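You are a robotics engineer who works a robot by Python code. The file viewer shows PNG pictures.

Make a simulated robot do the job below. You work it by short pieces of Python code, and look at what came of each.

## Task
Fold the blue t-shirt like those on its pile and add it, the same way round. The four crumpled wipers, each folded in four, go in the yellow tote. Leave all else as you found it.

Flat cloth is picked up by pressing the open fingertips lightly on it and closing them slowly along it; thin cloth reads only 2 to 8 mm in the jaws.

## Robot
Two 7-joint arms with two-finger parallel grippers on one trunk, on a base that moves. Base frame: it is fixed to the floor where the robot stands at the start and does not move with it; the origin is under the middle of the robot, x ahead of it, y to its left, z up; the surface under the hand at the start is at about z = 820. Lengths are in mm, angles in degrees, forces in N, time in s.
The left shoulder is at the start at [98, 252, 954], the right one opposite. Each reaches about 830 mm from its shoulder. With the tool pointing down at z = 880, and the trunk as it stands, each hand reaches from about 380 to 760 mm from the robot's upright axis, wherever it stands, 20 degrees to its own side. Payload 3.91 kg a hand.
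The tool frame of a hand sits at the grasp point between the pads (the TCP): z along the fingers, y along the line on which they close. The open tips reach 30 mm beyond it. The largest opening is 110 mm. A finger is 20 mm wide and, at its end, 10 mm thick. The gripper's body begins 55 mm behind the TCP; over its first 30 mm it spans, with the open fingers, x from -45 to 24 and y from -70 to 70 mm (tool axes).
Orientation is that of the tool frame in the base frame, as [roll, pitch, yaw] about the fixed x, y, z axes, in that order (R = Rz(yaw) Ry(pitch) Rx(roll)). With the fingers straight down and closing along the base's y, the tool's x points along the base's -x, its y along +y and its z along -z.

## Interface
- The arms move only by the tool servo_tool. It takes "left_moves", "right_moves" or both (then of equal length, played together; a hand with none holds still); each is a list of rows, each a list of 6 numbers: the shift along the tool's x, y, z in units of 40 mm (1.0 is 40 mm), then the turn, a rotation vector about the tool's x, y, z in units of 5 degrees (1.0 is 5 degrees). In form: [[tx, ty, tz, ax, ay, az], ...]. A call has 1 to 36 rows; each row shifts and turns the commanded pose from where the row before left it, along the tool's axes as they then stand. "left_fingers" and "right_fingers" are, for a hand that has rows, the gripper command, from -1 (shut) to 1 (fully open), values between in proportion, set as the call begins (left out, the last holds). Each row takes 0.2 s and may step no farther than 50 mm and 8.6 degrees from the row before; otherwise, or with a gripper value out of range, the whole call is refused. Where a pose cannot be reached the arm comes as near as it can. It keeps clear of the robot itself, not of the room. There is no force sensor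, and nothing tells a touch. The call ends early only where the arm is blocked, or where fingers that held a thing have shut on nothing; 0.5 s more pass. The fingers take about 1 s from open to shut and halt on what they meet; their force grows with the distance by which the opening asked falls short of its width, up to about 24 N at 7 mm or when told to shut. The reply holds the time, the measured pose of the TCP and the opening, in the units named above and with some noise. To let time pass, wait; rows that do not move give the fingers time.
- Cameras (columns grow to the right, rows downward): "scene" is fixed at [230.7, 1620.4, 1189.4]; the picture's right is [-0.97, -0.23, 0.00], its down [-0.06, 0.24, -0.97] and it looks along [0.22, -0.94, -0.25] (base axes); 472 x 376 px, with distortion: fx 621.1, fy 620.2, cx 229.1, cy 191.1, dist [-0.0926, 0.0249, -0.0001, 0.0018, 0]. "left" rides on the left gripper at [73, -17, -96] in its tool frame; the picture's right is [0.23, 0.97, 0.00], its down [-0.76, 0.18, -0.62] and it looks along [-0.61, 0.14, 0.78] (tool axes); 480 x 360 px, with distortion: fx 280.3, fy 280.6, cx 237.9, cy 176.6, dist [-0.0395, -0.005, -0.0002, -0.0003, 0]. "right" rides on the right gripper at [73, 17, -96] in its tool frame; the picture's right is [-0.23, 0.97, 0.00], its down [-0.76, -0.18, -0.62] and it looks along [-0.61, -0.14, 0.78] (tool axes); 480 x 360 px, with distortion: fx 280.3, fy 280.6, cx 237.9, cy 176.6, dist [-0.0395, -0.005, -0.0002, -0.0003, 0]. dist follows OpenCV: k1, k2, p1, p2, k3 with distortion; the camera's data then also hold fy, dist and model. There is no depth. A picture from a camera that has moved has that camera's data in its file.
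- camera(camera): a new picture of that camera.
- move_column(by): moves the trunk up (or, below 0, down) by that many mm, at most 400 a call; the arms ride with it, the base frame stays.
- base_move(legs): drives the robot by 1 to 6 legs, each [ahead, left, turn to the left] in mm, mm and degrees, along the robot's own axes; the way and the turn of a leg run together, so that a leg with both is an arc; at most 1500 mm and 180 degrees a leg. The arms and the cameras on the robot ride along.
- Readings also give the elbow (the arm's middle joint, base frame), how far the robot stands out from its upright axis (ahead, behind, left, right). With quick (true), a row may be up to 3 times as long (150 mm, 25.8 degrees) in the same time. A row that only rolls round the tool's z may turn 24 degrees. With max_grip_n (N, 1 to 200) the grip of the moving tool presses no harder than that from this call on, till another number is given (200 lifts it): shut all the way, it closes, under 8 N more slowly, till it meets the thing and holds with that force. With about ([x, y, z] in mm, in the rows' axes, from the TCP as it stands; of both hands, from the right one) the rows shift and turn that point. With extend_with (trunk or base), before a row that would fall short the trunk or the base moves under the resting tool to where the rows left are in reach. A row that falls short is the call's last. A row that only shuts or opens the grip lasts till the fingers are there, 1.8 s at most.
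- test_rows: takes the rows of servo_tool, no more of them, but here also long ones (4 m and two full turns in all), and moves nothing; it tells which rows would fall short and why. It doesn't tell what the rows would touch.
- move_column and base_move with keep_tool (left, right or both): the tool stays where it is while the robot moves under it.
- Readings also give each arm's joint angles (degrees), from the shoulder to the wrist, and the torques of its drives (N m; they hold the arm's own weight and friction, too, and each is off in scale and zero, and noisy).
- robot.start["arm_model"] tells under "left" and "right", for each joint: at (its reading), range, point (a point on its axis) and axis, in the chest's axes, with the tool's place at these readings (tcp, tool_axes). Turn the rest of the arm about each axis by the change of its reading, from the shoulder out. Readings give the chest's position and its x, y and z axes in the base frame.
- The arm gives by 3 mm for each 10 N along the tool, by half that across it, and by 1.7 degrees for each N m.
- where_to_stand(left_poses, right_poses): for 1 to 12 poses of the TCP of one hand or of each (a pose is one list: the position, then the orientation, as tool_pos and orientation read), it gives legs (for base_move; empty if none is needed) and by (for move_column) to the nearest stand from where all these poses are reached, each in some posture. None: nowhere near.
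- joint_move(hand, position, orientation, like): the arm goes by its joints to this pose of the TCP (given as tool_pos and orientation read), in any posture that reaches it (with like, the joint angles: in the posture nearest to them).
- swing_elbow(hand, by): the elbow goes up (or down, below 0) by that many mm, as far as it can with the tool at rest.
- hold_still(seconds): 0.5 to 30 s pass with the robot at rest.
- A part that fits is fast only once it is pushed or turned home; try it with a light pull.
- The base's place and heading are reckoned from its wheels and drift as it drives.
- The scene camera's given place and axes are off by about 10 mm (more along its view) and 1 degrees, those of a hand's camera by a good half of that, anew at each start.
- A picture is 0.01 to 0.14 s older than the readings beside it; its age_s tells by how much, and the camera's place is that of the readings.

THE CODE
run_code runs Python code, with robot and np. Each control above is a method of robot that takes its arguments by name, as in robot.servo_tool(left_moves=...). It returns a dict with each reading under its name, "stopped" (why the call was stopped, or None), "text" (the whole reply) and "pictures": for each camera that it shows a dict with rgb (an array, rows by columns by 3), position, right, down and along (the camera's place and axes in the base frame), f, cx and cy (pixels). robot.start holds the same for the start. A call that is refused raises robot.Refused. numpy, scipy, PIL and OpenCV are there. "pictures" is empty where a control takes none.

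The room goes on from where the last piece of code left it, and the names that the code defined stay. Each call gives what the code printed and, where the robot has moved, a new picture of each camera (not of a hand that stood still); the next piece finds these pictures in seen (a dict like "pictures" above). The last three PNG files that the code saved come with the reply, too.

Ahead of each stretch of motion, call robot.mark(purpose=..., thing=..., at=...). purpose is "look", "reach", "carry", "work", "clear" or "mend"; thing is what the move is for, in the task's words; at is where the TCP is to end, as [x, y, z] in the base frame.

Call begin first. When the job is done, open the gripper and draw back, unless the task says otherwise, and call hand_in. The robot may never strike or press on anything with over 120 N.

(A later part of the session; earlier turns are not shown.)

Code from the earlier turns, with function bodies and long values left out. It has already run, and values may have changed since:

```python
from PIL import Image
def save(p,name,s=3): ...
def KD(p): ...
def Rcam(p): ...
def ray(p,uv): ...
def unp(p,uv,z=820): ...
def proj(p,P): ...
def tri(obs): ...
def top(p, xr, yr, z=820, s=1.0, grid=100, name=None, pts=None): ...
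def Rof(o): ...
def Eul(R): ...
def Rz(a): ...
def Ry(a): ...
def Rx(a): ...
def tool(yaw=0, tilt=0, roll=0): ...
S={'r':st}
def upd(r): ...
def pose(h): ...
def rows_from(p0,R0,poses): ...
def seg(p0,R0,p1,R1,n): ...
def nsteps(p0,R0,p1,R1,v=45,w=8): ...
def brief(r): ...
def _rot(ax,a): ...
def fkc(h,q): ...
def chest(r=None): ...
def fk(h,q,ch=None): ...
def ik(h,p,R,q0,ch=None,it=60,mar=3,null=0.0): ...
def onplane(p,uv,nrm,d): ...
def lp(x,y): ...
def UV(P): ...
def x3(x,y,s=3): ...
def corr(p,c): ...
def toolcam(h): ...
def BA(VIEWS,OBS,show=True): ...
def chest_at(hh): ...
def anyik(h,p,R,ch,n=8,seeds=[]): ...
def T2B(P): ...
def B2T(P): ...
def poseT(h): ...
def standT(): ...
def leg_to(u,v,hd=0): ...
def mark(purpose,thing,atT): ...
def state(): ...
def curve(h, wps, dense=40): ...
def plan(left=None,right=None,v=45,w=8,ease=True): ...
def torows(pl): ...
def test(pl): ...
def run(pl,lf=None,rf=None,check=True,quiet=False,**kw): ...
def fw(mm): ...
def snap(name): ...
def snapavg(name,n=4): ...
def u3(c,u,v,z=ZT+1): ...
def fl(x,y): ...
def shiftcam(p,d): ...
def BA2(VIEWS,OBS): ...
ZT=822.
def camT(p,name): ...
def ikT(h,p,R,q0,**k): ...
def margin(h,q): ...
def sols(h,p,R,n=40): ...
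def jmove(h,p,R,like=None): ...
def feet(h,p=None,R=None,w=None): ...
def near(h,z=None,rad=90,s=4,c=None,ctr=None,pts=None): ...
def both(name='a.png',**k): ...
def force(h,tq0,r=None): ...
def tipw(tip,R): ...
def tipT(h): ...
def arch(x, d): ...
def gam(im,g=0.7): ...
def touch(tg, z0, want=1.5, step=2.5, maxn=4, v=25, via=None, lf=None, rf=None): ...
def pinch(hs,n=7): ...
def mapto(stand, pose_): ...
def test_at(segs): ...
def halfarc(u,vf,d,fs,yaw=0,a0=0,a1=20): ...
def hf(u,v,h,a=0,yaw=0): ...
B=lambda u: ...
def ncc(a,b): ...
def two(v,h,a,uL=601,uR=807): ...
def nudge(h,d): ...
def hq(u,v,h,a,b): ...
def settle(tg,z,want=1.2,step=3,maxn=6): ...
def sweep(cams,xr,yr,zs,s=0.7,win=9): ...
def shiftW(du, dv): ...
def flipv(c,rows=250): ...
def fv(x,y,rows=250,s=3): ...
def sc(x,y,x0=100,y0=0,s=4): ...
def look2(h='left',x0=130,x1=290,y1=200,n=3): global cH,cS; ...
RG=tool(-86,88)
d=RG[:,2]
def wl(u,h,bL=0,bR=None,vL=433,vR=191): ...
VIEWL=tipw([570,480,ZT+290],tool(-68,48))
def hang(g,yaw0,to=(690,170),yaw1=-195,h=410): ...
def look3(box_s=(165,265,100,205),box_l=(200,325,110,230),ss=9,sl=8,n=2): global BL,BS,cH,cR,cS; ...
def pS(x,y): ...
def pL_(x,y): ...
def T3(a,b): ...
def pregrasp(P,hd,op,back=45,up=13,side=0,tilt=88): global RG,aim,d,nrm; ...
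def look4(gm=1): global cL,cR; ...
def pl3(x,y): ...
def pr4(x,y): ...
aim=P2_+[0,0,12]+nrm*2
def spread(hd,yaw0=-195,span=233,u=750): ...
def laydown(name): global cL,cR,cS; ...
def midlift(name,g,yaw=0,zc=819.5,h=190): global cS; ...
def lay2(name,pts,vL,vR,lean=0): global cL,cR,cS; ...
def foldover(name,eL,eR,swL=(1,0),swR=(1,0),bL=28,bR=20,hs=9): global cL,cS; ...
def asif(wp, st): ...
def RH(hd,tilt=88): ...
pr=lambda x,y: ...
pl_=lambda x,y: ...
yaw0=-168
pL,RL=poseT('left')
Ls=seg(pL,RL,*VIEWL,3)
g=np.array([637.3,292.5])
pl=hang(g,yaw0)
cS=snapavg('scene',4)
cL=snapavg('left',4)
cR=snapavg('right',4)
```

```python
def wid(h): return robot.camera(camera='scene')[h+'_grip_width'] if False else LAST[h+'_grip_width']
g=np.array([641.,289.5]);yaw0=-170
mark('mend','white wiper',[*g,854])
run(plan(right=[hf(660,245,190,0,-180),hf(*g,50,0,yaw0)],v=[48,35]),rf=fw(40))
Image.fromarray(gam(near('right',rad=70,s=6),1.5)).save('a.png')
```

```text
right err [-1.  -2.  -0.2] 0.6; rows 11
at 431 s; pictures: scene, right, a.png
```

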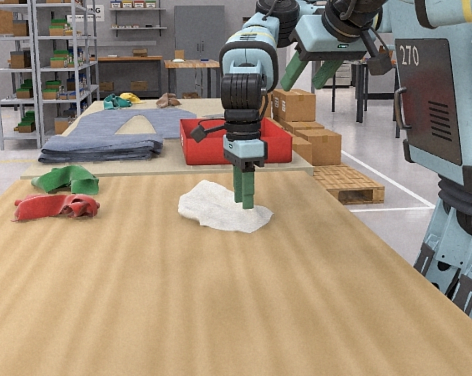

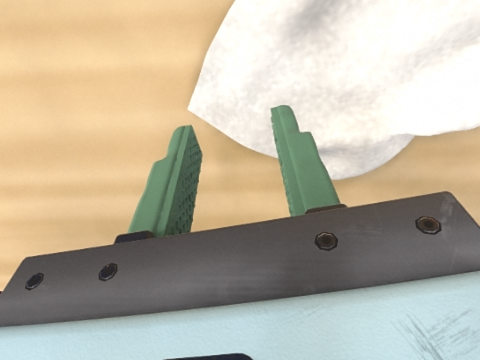

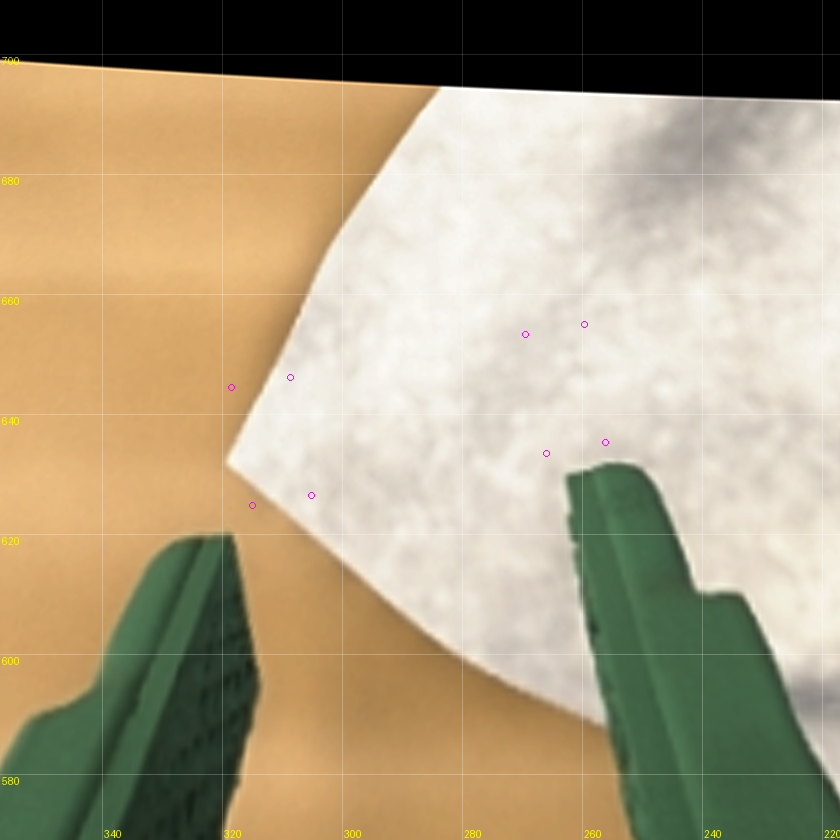

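```python
def wid(h): return S['r'][h+'_grip_width']
g=np.array([636.,288.5]);yaw0=-173
z=settle({'right':(g,tool(yaw0))},{'right':821.5},want=2)
pinch(['right']);pinch(['right'],200)
if wid('right')>1:
    pl=hang(g,yaw0);pl.pop('left')
    mark('mend','white wiper',pl['right'][-1][0])
    if run(pl):
        upd(robot.hold_still(seconds=2.5));state()
        look3(box_s=(165,275,70,215),box_l=(170,350,70,240),ss=7,sl=6)
else:
    Image.fromarray(gam(near('right',rad=70,s=6),1.5)).save('a.png')
```

```text
give {'right': 3.2} tip z {'right': 824.7}
pinch {'right': 2.4} None 435.3
pinch {'right': 2.4} None 435.6
right err [ 0.7  0.9 -2.5] 0.5; rows 16
t 442.0 stopped None stand [182.3 247.2  -0.5] chest z 1250.5
  left [ 562.2  500.6 1132.8] zdir [ 0.28 -0.69 -0.67] ydir [ 0.93  0.38 -0.  ] w 49.8 q [117, 83, -104, 128, 116, -47, -32] elb [ 270.  826. 1258.]
  right [ 690.8  171.2 1259.3] zdir [-0.   -0.01 -1.  ] ydir [-0.26 -0.97  0.01] w 2.1 q [131, 13, -104, 68, -60, 96, 67] elb [ 484.  -53. 1408.]
at 444 s; pictures: scene, right, s.png, l.png
```

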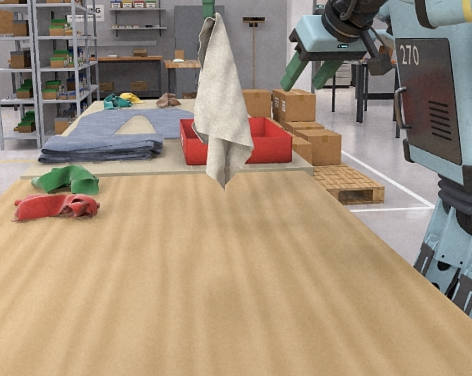

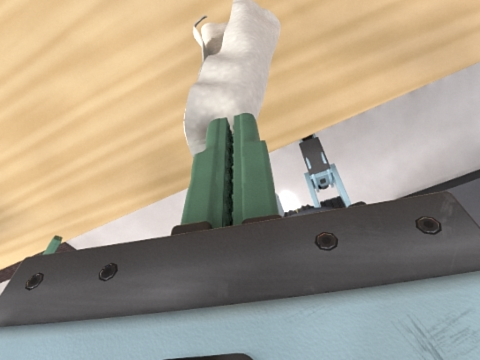

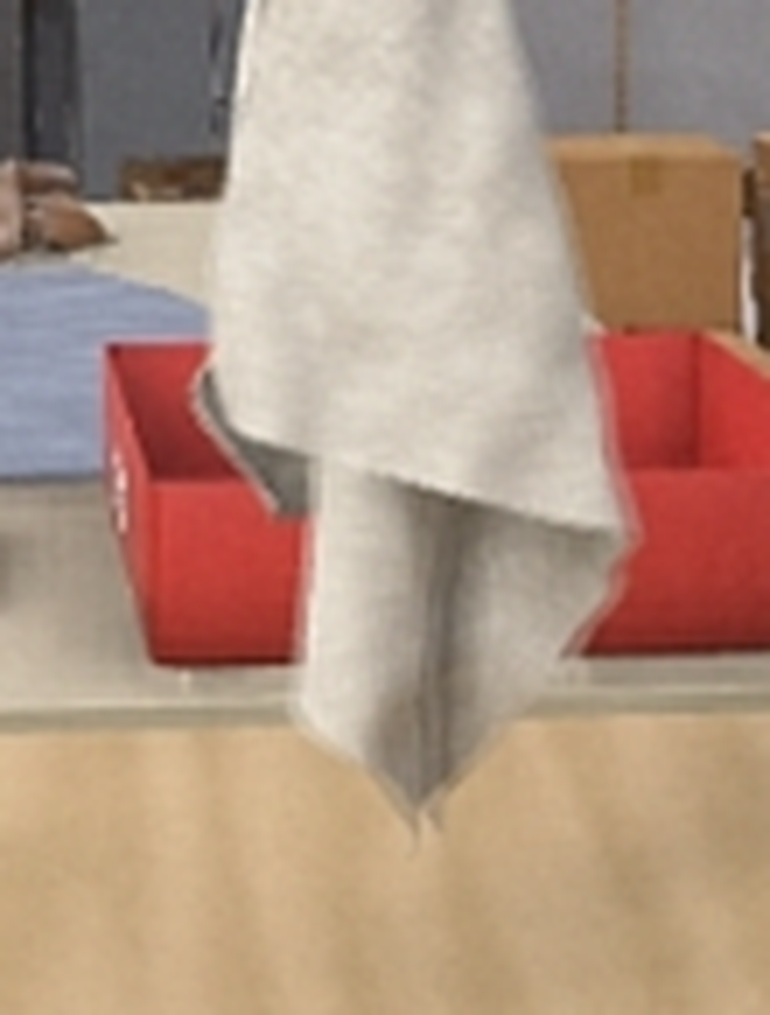

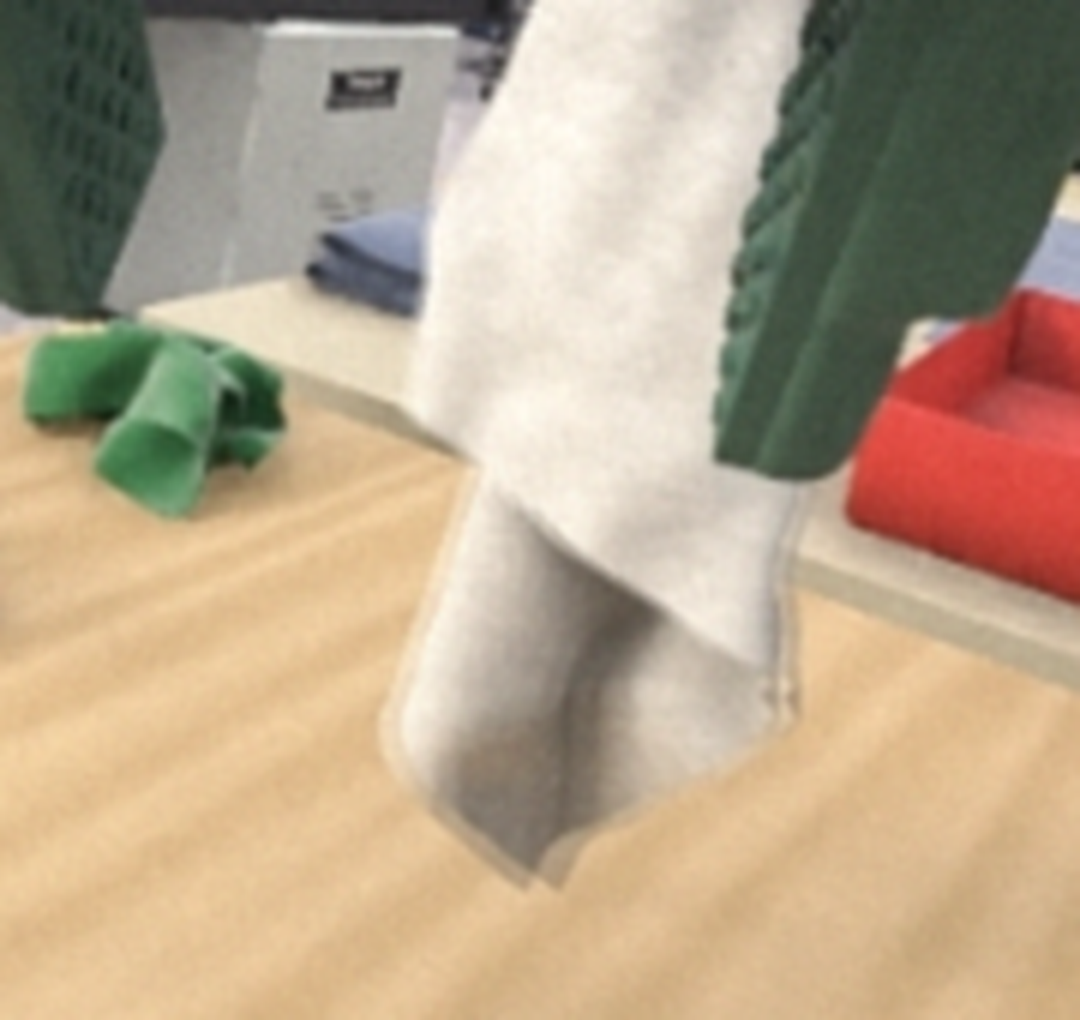

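```python
upd(robot.hold_still(seconds=3))
look3(box_s=(175,270,0,200),box_l=(190,330,0,230),ss=6,sl=5,n=2)
cR=snapavg('right',3);save(gam(cR['rgb'][:160,160:310],2.2),'r.png',6)
```

```text
at 448 s; pictures: scene, s.png, l.png, r.png
```

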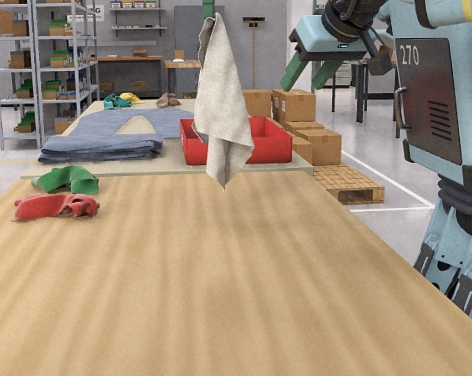

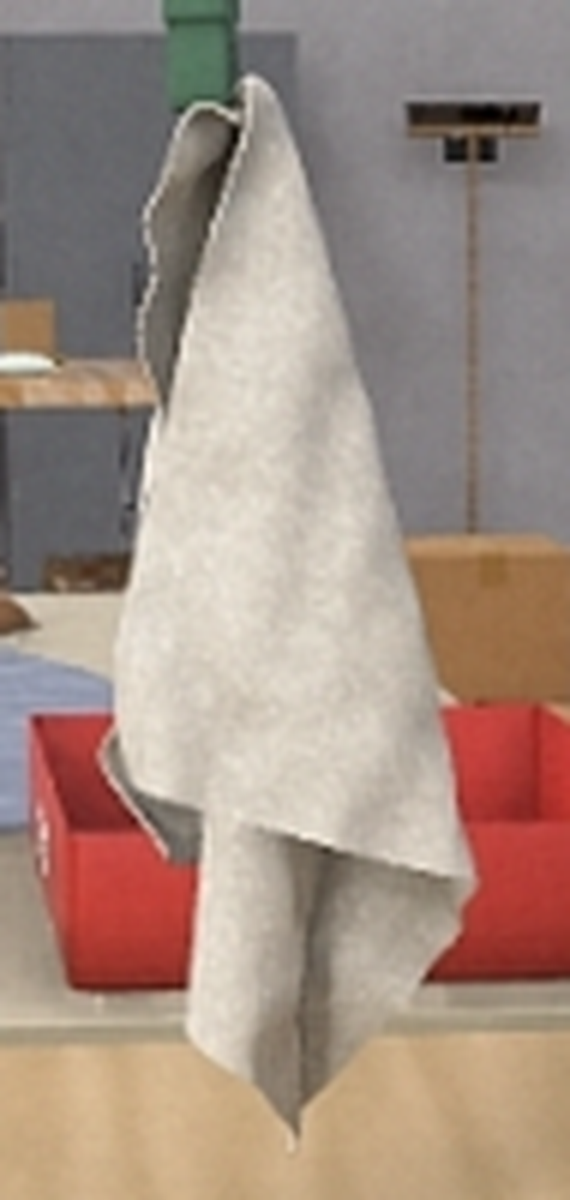

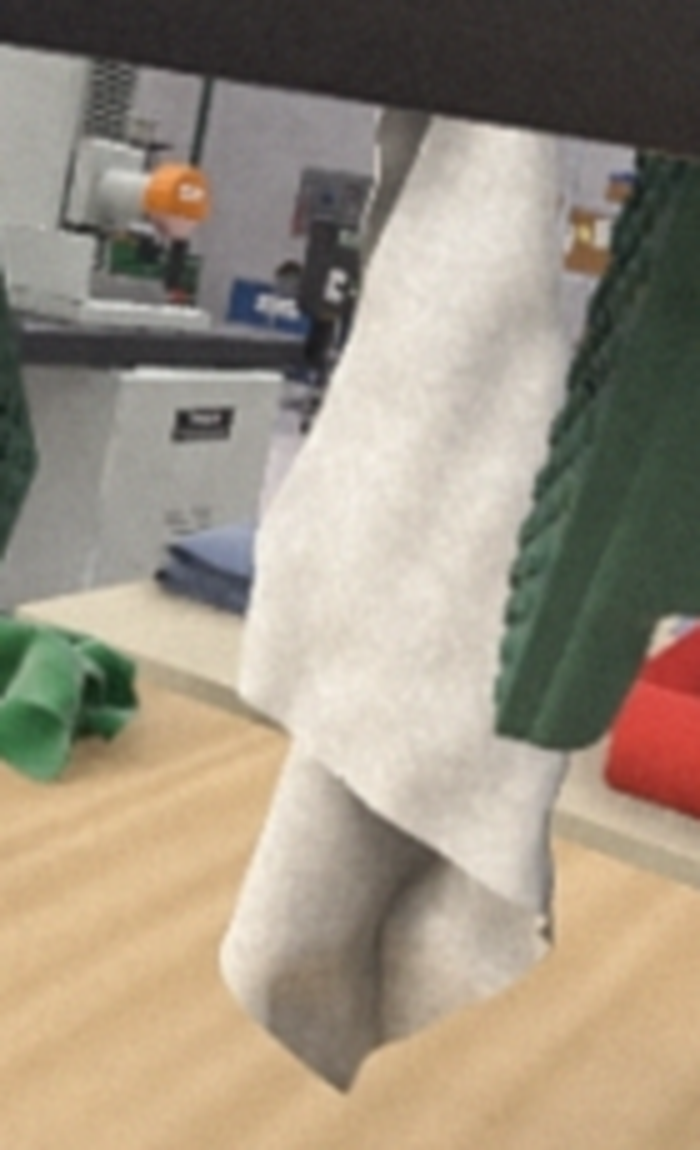

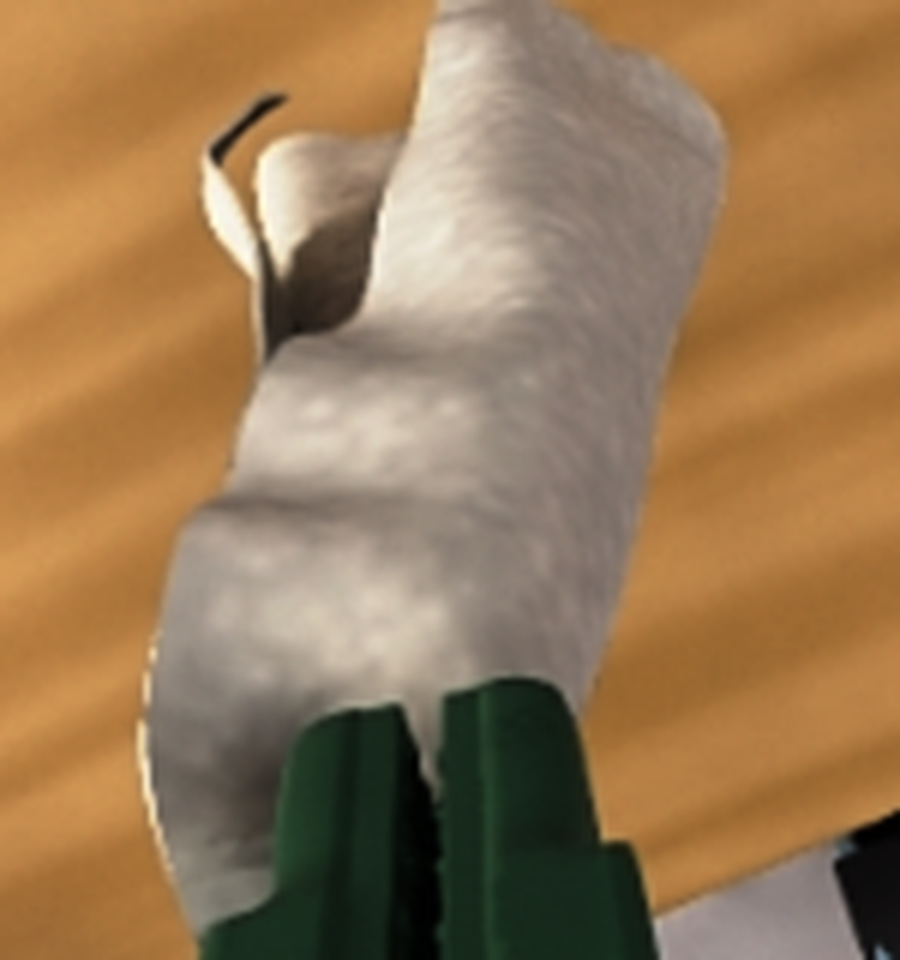

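```python
mark('mend','white wiper',[690,170,1262])
run(plan(right=[tipw([690,170,ZT+412],tool(-105))],w=8))
upd(robot.hold_still(seconds=3));state()
look3(box_s=(160,270,60,200),box_l=(170,330,60,230),ss=8,sl=6,n=2)
cR=snapavg('right',3);save(gam(cR['rgb'][:160,160:310],2.2),'r.png',6)
```

```text
right err [-0.2  0.2 -1. ] 0.3; rows 13
t 454.5 stopped None stand [182.3 247.2  -0.5] chest z 1250.0
  left [ 562.2  500.6 1132.8] zdir [ 0.28 -0.69 -0.67] ydir [ 0.93  0.38 -0.  ] w 49.8 q [117, 84, -104, 128, 116, -48, -32] elb [ 270.  826. 1258.]
  right [ 689.8  170.2 1263.1] zdir [ 0.  0. -1.] ydir [ 0.96 -0.26  0.  ] w 1.8 q [126, 14, -94, 68, -68, 101, -20] elb [ 495.  -60. 1383.]
at 455 s; pictures: scene, right, s.png, l.png, r.png
```

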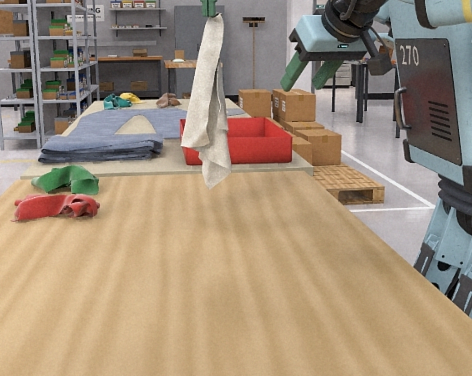

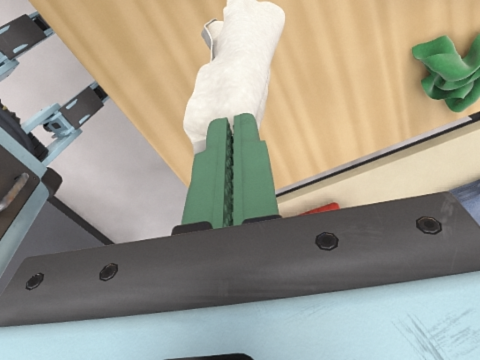

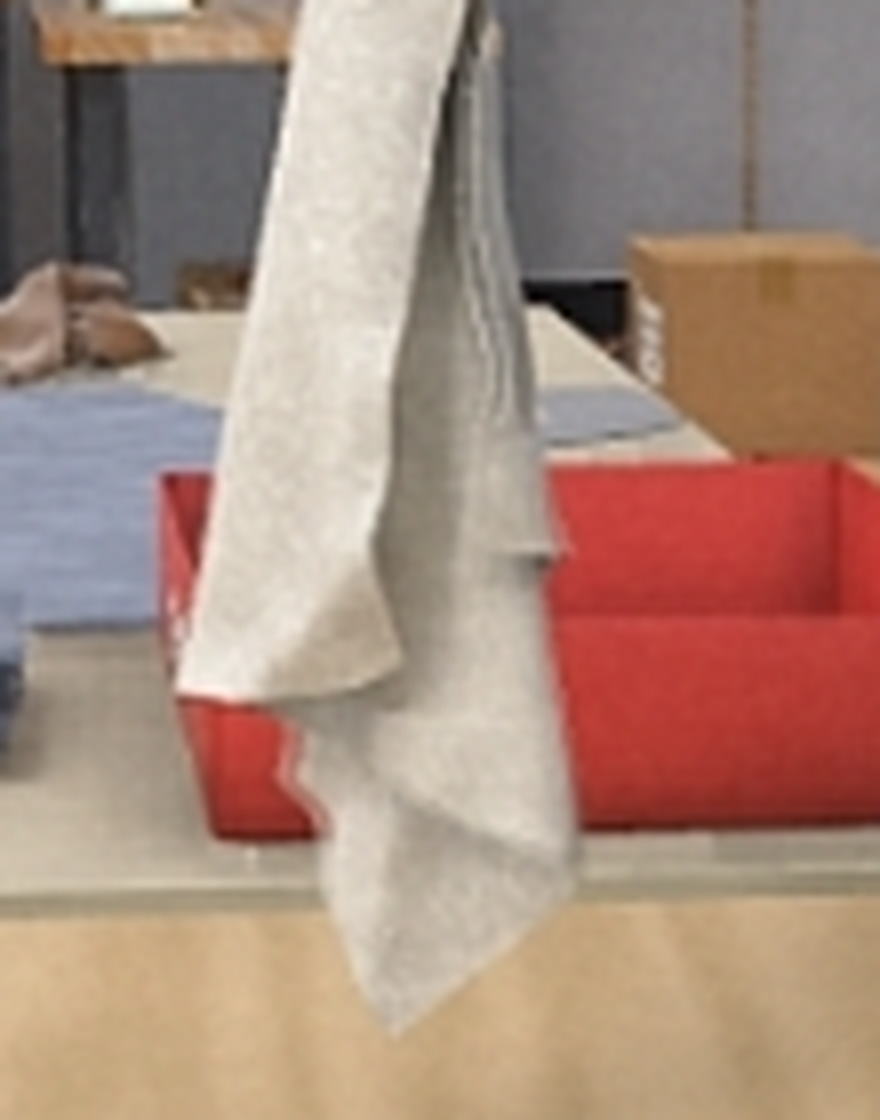

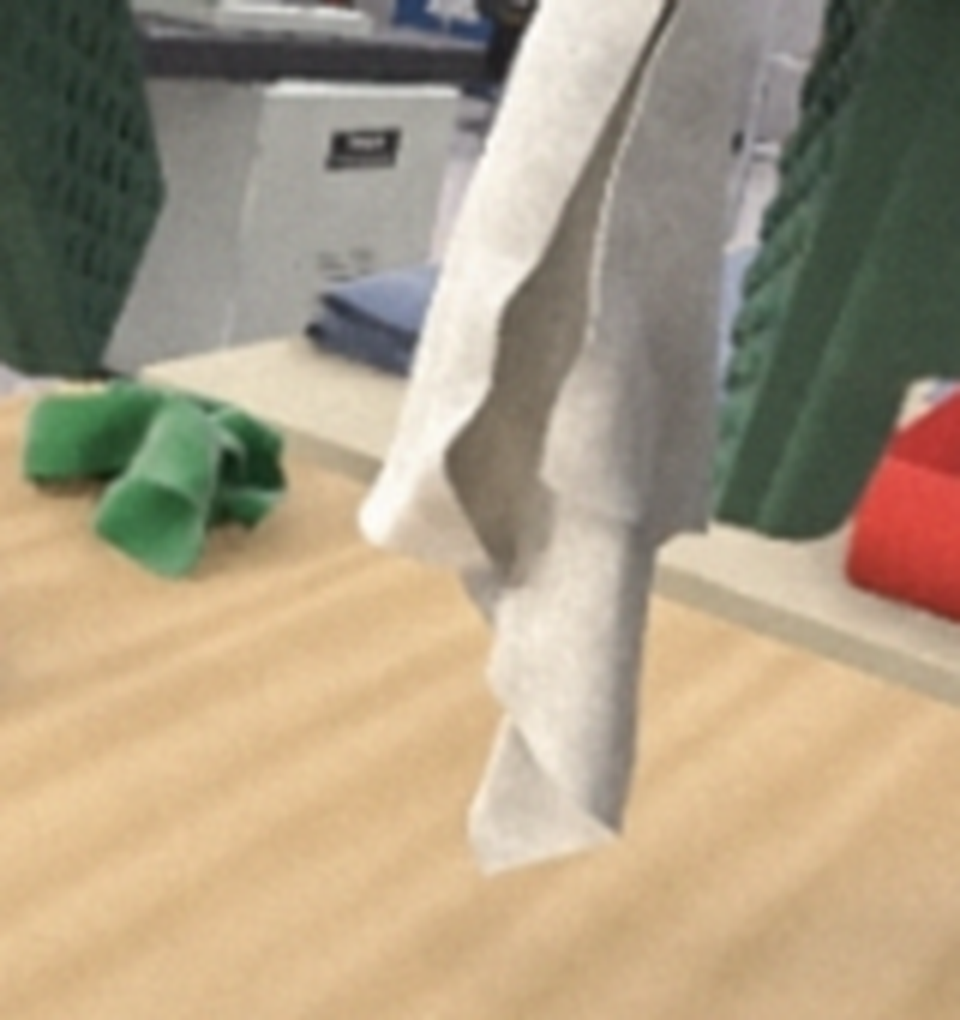

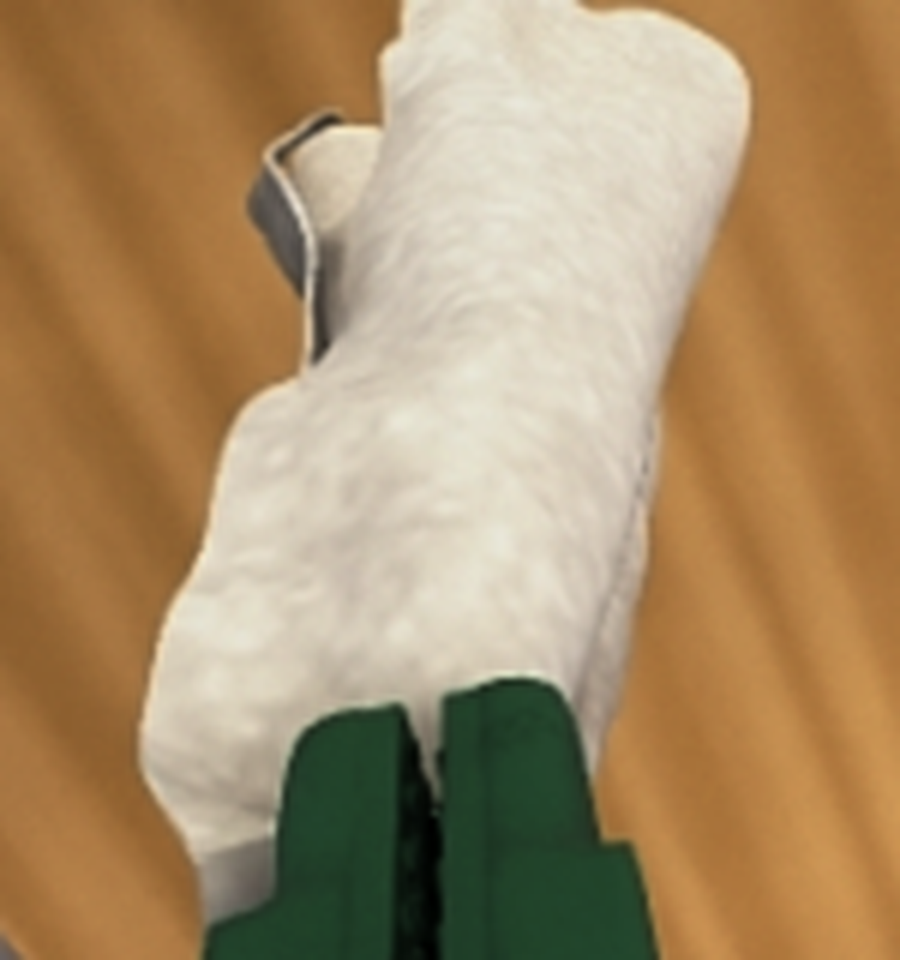

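```python
Pc=T3((402,665),(507,587));Pb=T3((373,548),(444,460));Po=T3((180,692),(368,535));Pe=T3((392,370),(500,310))
Pn=T3((500,552),(545,487));Pn2=T3((578,872),(618,835));Pq=T3((395,1038),(487,875));Pf=T3((565,553),(708,532))
for P in (Pc,Pb,Po,Pe,Pn,Pn2,Pq): print(((proj(cR,P)[0]-[160,0]+.5)*6).round(0))
```

```text
(402, 665) (507, 587) [692. 176. 974.] [array([0.5, 0.9]), array([0.2, 1.3])] dist 259.0 right cam [[235.  26.]]
(373, 548) (444, 460) [ 703.  208. 1012.] [array([-0. , -0.1]), array([-0. , -0.2])] dist 225.0 right cam [[229.  -1.]]
(180, 692) (368, 535) [749. 158. 966.] [array([0.4, 0.9]), array([0.1, 1.2])] dist 274.0 right cam [[281.  16.]]
(392, 370) (500, 310) [ 697.  204. 1055.] [array([0.1, 0.2]), array([-0. ,  0.3])] dist 181.0 right cam [[225.  11.]]
(500, 552) (545, 487) [ 672.  208. 1012.] [array([-0.5, -1.2]), array([-0.1, -1.7])] dist 225.0 right cam [[204.  14.]]
(578, 872) (618, 835) [646. 174. 918.] [array([0.5, 0.7]), array([0.3, 1.2])] dist 318.0 right cam [[208.  37.]]
(395, 1038) (487, 875) [694. 142. 869.] [array([-0. , -0.1]), array([-0. , -0.1])] dist 365.0 right cam [[246.  34.]]
(565, 553) (708, 532) [ 647.  148. 1000.] [array([0.3, 0.6]), array([0.1, 0.9])] dist 239.0 right cam [[214.  69.]]
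[451. 160.]
[417.  -1.]
[731.  97.]
[391.  71.]
[268.  87.]
[290. 223.]
[518. 206.]
at 455 s; pictures: none, as the robot has not moved
```

```python
E=np.array([698.6,195,997.])
mark('mend','white wiper',[703,206,998])
ok=pregrasp(E,-40,36,back=58,up=0,side=11)
if ok:
    state()
    look3(box_s=(160,270,60,200),box_l=(120,360,90,330),ss=8,sl=4,n=2)
    cR=snapavg('right',2);save(gam(cR['rgb'][:160,110:310],1.8),'r.png',5)
```

```text
NOT RUN: left hand would fall short: row 4, 5 (row 4: joint 4 at its end (1 is at the shoulder); short by 10.0 mm and 2.0 degrees; another posture of the arm reaches the last pose; with extend_with the robot looks for a place from which the rows are in reach)
at 455 s; pictures: scene
```

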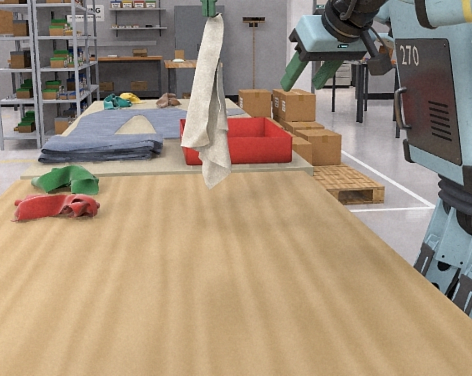

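```python
pre=aim-d*58;print(pre)
pl=plan(left=[tipw([612,350,1035],tool(-56,70)),tipw(pre,RG)],v=[42,28])
print(test(plan(left=[tipw([612,350,1035],tool(-56,70)),tipw(pre,RG),tipw(aim+d*26,RG)],v=42)))
if run(pl,lf=fw(36)):
    state()
    look3(box_s=(160,270,60,200),box_l=(120,360,90,330),ss=8,sl=4,n=2)
    cR=snapavg('right',2);save(gam(cR['rgb'][:160,110:310],1.8),'r.png',5)
```

```text
[661.26715191 240.68545924 999.02417081]
every row is in reach
left err [-1.1 -0.4 -0.2] 0.3; rows 10
t 458.1 stopped None stand [182.3 247.2  -0.5] chest z 1250.2
  left [637.2 259.5 999.9] zdir [ 0.76 -0.64 -0.04] ydir [0.64 0.76 0.  ] w 35.7 q [32, 30, -54, 115, -23, -24, 56] elb [327. 640. 971.]
  right [ 689.8  170.2 1263.7] zdir [ 0.  0. -1.] ydir [ 0.96 -0.26  0.  ] w 1.8 q [126, 14, -94, 68, -68, 101, -20] elb [ 495.  -60. 1384.]
at 458 s; pictures: scene, left, s.png, l.png, r.png
```

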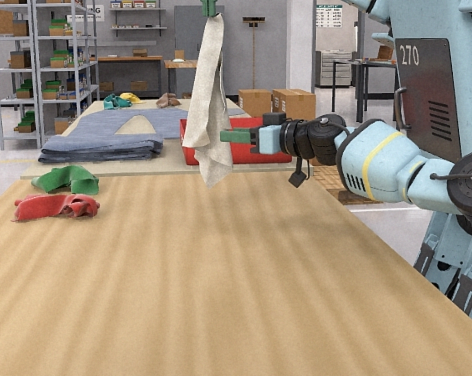

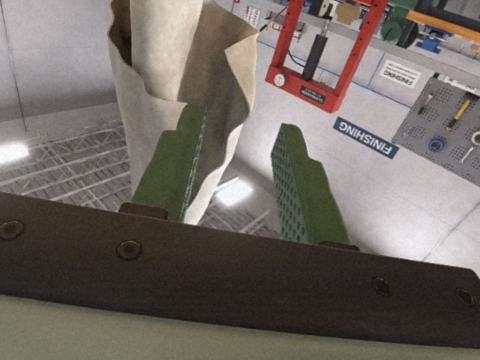

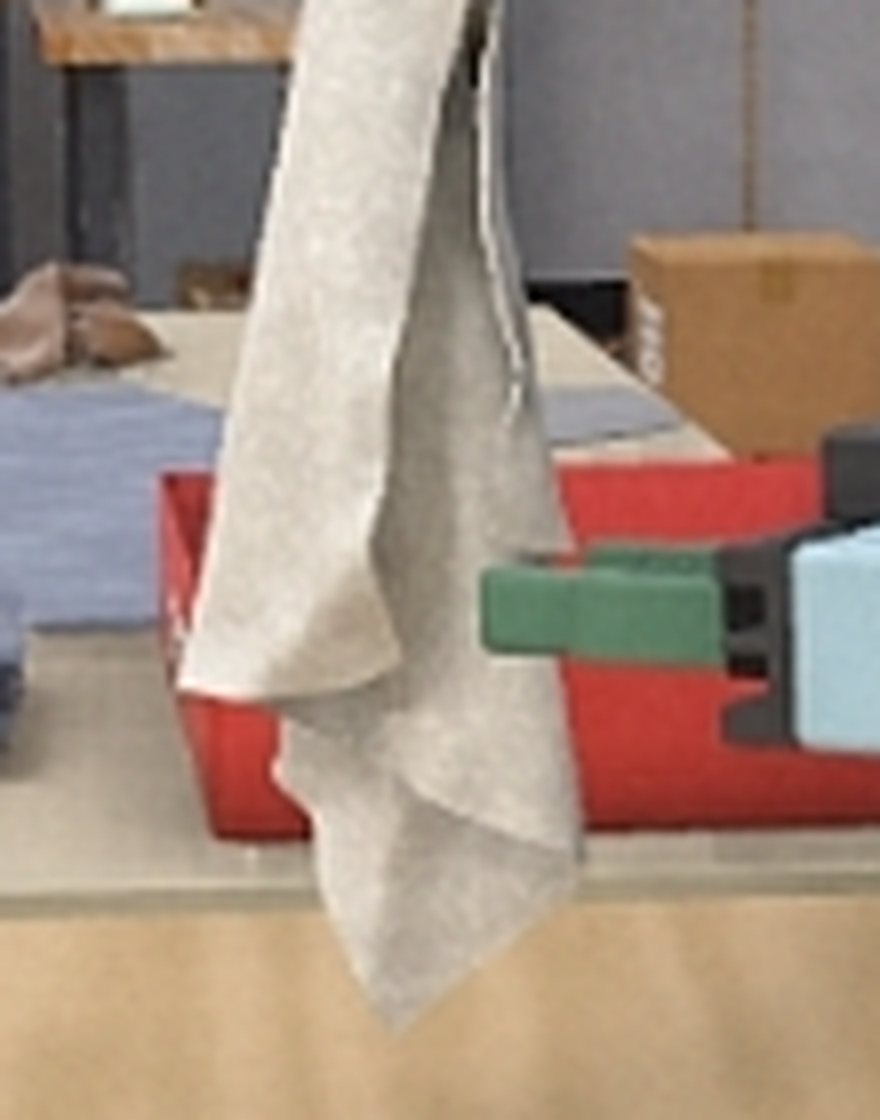

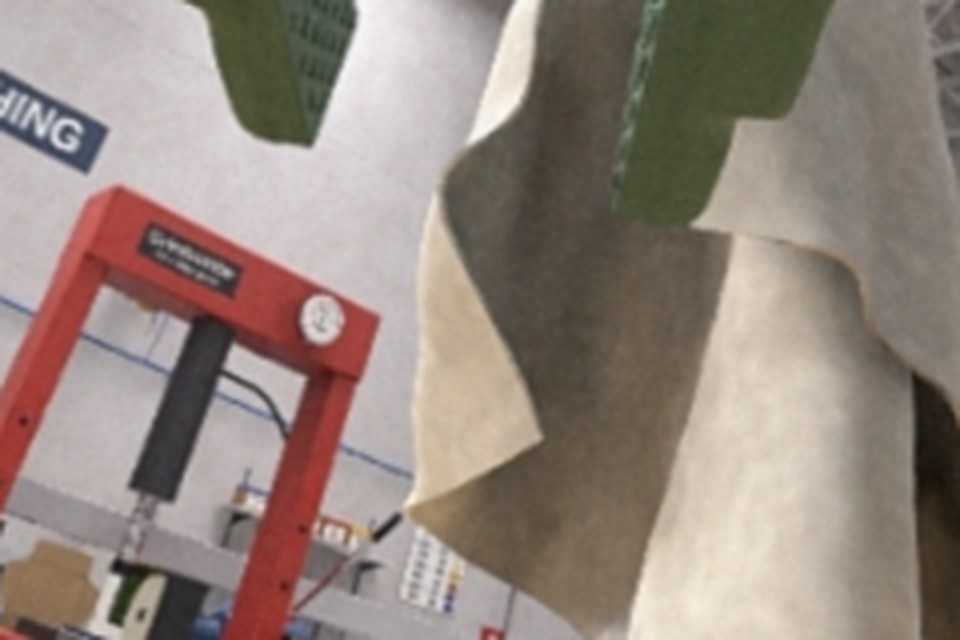

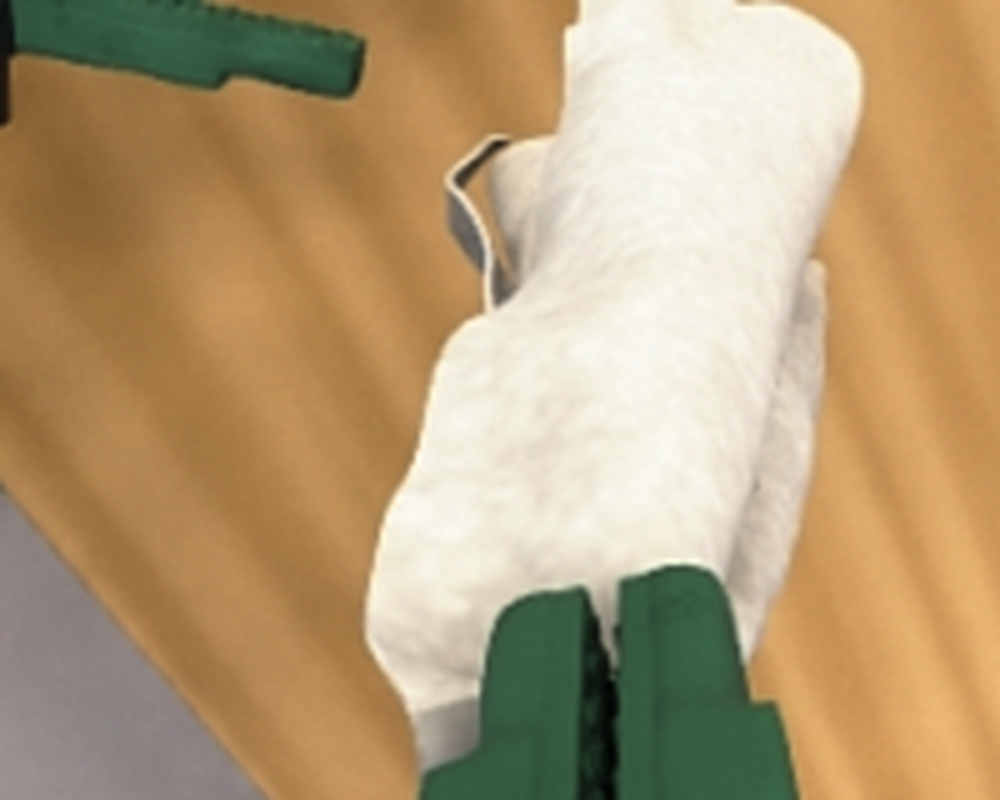

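```python
pT,RT=poseT('left');tp=tipT('left')
def rel(P): 
    q=RT.T@(P-tp);return 'ahead %.0f side(+far) %.0f up %.0f'%(q[2],q[1],-q[0])
for nm,a,b in [('corner',(402,665),(543,438)),('bend',(372,548),(442,185)),('near tip',(505,555),(692,225)),('outer',(180,692),(408,510))]:
    P=T3(a,b);print(nm,rel(P))
```

```text
(402, 665) (543, 438) [695. 190. 978.] [array([-0.1,  0.4]), array([-0.7,  1.2])] dist 257.0 right cam [[231.  14.]]
corner ahead 59 side(+far) -16 up -19
(372, 548) (442, 185) [ 704.  215. 1011.] [array([-0.2,  0.5]), array([-0.9,  1.3])] dist 227.0 right cam [[227.  -8.]]
bend ahead 50 side(+far) 9 up 15
(505, 555) (692, 225) [ 668.  193. 1007.] [array([ 0. , -0.1]), array([ 0.2, -0.2])] dist 229.0 right cam [[209.  28.]]
near tip ahead 36 side(+far) -31 up 10
(180, 692) (408, 510) [751. 173. 970.] [array([-0. ,  0.1]), array([-0.1,  0.2])] dist 271.0 right cam [[278.   3.]]
outer ahead 114 side(+far) 7 up -24
at 458 s; pictures: none, as the robot has not moved
```

```python
tgt=tp+RT[:,2]*82+[0,0,-4]
mark('mend','white wiper',tgt-30*RG[:,2])
run(plan(left=[tipw(tp+RT[:,2]*40+[0,0,-4],RG),tipw(tgt,RG)],v=22))
pinch(['left'],200);state()
look3(box_s=(160,270,60,200),box_l=(120,360,90,330),ss=8,sl=4,n=1)
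```

```text
left err [ 0.3 -0.7  0.2] 0.4; rows 5
pinch {'left': 1.8} None 460.9
t 460.9 stopped None stand [182.3 247.2  -0.5] chest z 1250.0
  left [700.2 206.  992.7] zdir [ 0.77 -0.64 -0.03] ydir [ 0.64  0.77 -0.01] w 1.8 q [40, 18, -56, 98, -23, -21, 57] elb [376. 578. 972.]
  right [ 689.9  170.1 1263.4] zdir [ 0.  0. -1.] ydir [ 0.96 -0.26  0.  ] w 1.8 q [126, 14, -94, 68, -68, 101, -20] elb [ 495.  -60. 1383.]
at 462 s; pictures: scene, left, s.png, l.png
```

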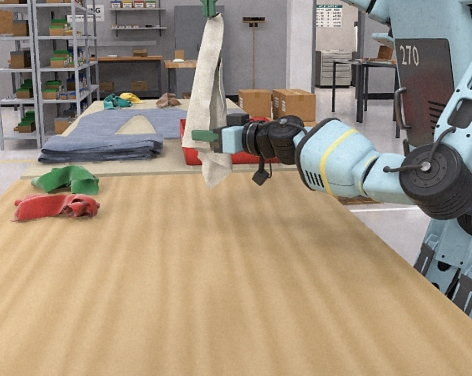

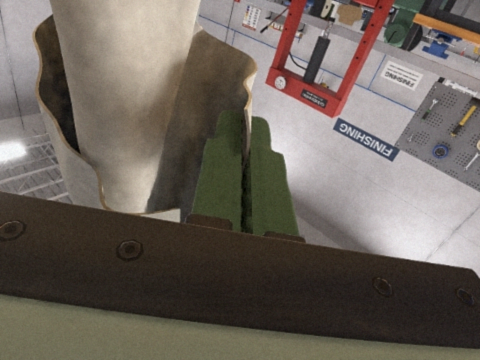

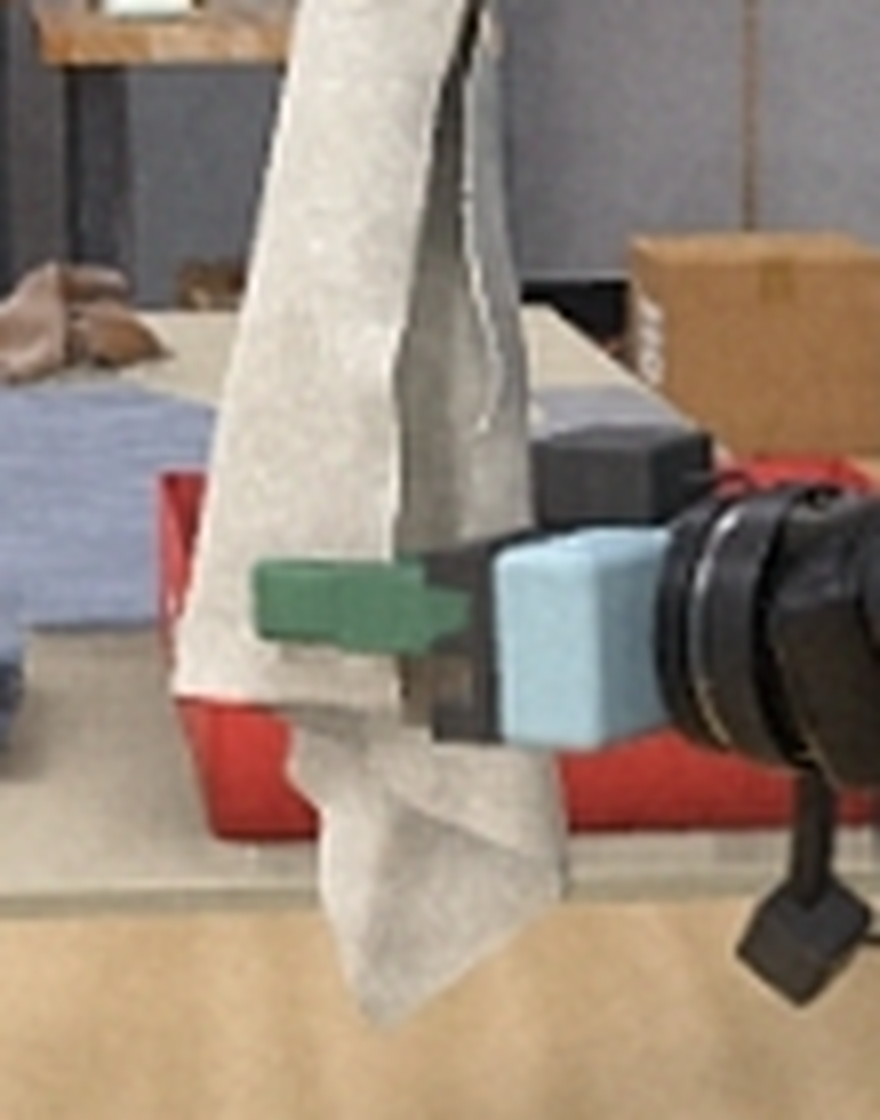

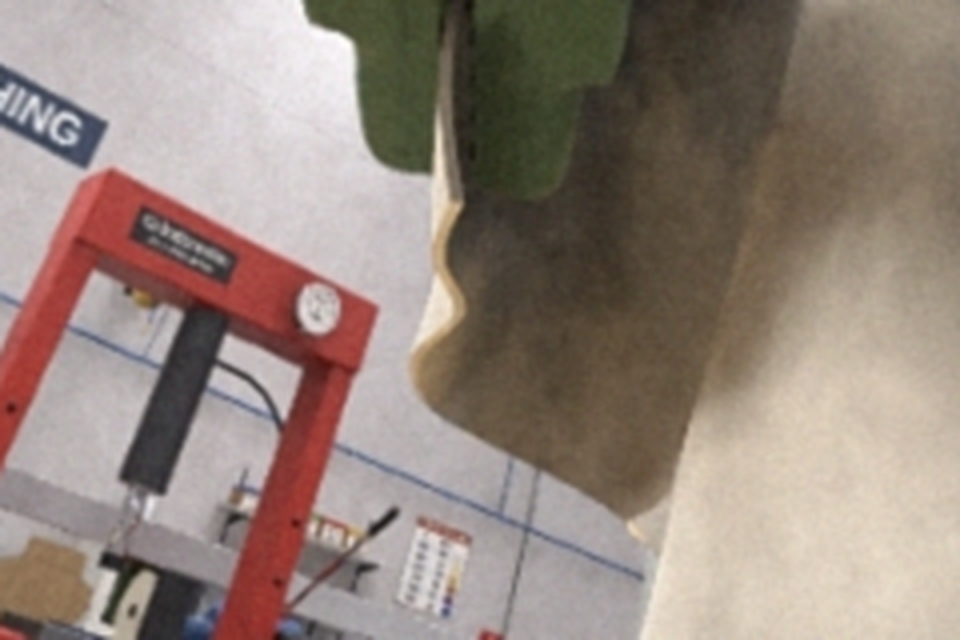

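```python
mark('mend','white wiper',[750,195,1155])
ok=spread(-40,yaw0=-105,span=228)
state()
cS=snapavg('scene',2);cL=snapavg('left',1);cR=snapavg('right',1)
save(gam(cS['rgb'][20:250,110:290],1.3),'s.png',4)
```

```text
max span 242.0 start 245.0
left err [-0.2 -0.2  1.7] 0.3; right err [-0.9  0.4  0.4] 0.5; rows 13
t 465.2 stopped None stand [182.3 247.2  -0.5] chest z 1250.1
  left [ 749.8  429.1 1156. ] zdir [ 0.   -0.21 -0.98] ydir [ 1. -0.  0.] w 1.8 q [138, 19, -144, 70, -30, 66, 112] elb [ 474.  585. 1418.]
  right [ 749.1  187.6 1154.4] zdir [ 0.    0.26 -0.96] ydir [1.   0.01 0.  ] w 1.8 q [111, 15, -92, 62, -71, 84, -43] elb [ 519.  -65. 1305.]
at 467 s; pictures: scene, right, left, s.png
```

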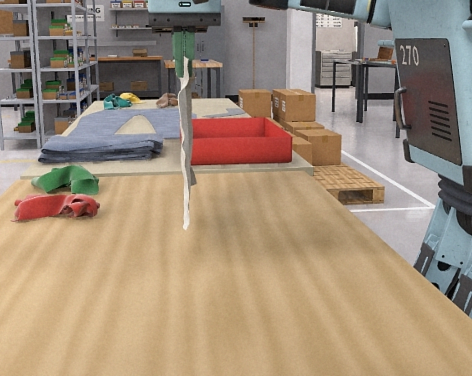

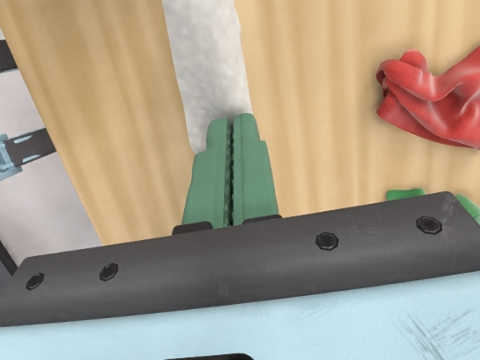

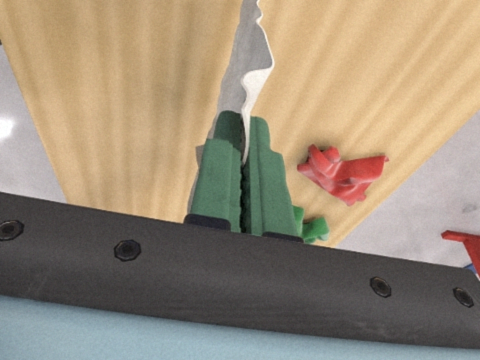

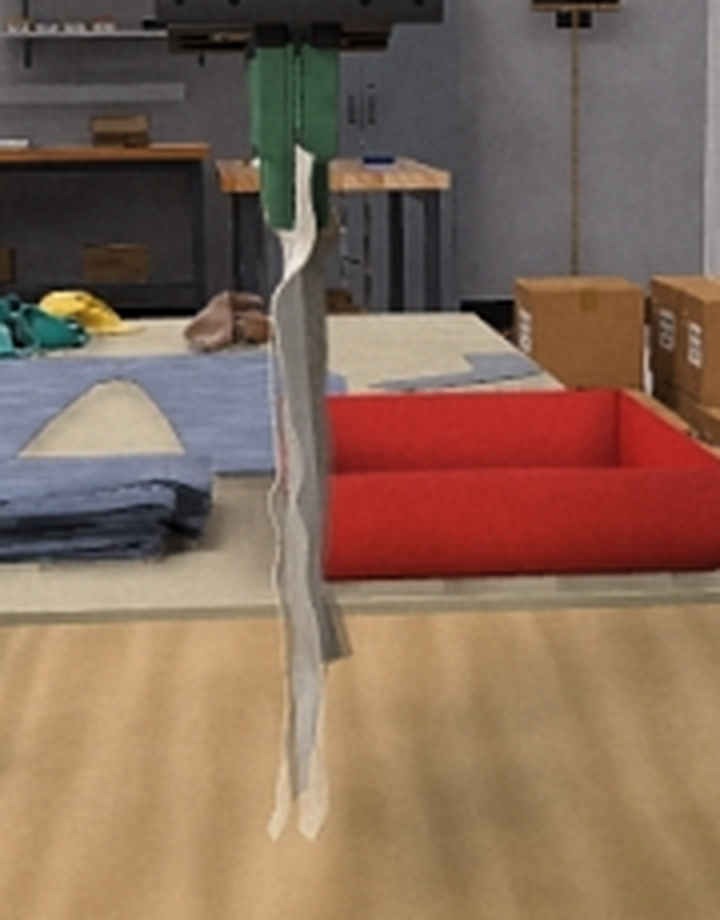

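```python
lay2('white wiper',[(705,272),(650,232,5),(580,178,8),(510,125,5)],425,195,lean=9)
save(gam(cS['rgb'][120:290,170:370],1.4),'s.png',4)
```

```text
left err [ 0.1 -0.1 -1.7] 0.4; right err [-0.8 -0.2  0.5] 0.3; rows 14
t 470.9 stopped None stand [182.3 247.2  -0.5] chest z 1250.5
  left [507.5 429.6 974.8] zdir [ 0.09 -0.16 -0.98] ydir [1.   0.   0.09] w 1.8 q [98, 55, -106, 134, -108, 69, 173] elb [ 418.  752. 1229.]
  right [506.6 190.1 977. ] zdir [ 0.09  0.15 -0.98] ydir [ 1.   -0.    0.09] w 1.8 q [104, 27, -109, 125, -105, 66, 10] elb [ 503. -134. 1252.]
at 471 s; pictures: scene, right, left, a.png, s.png
```

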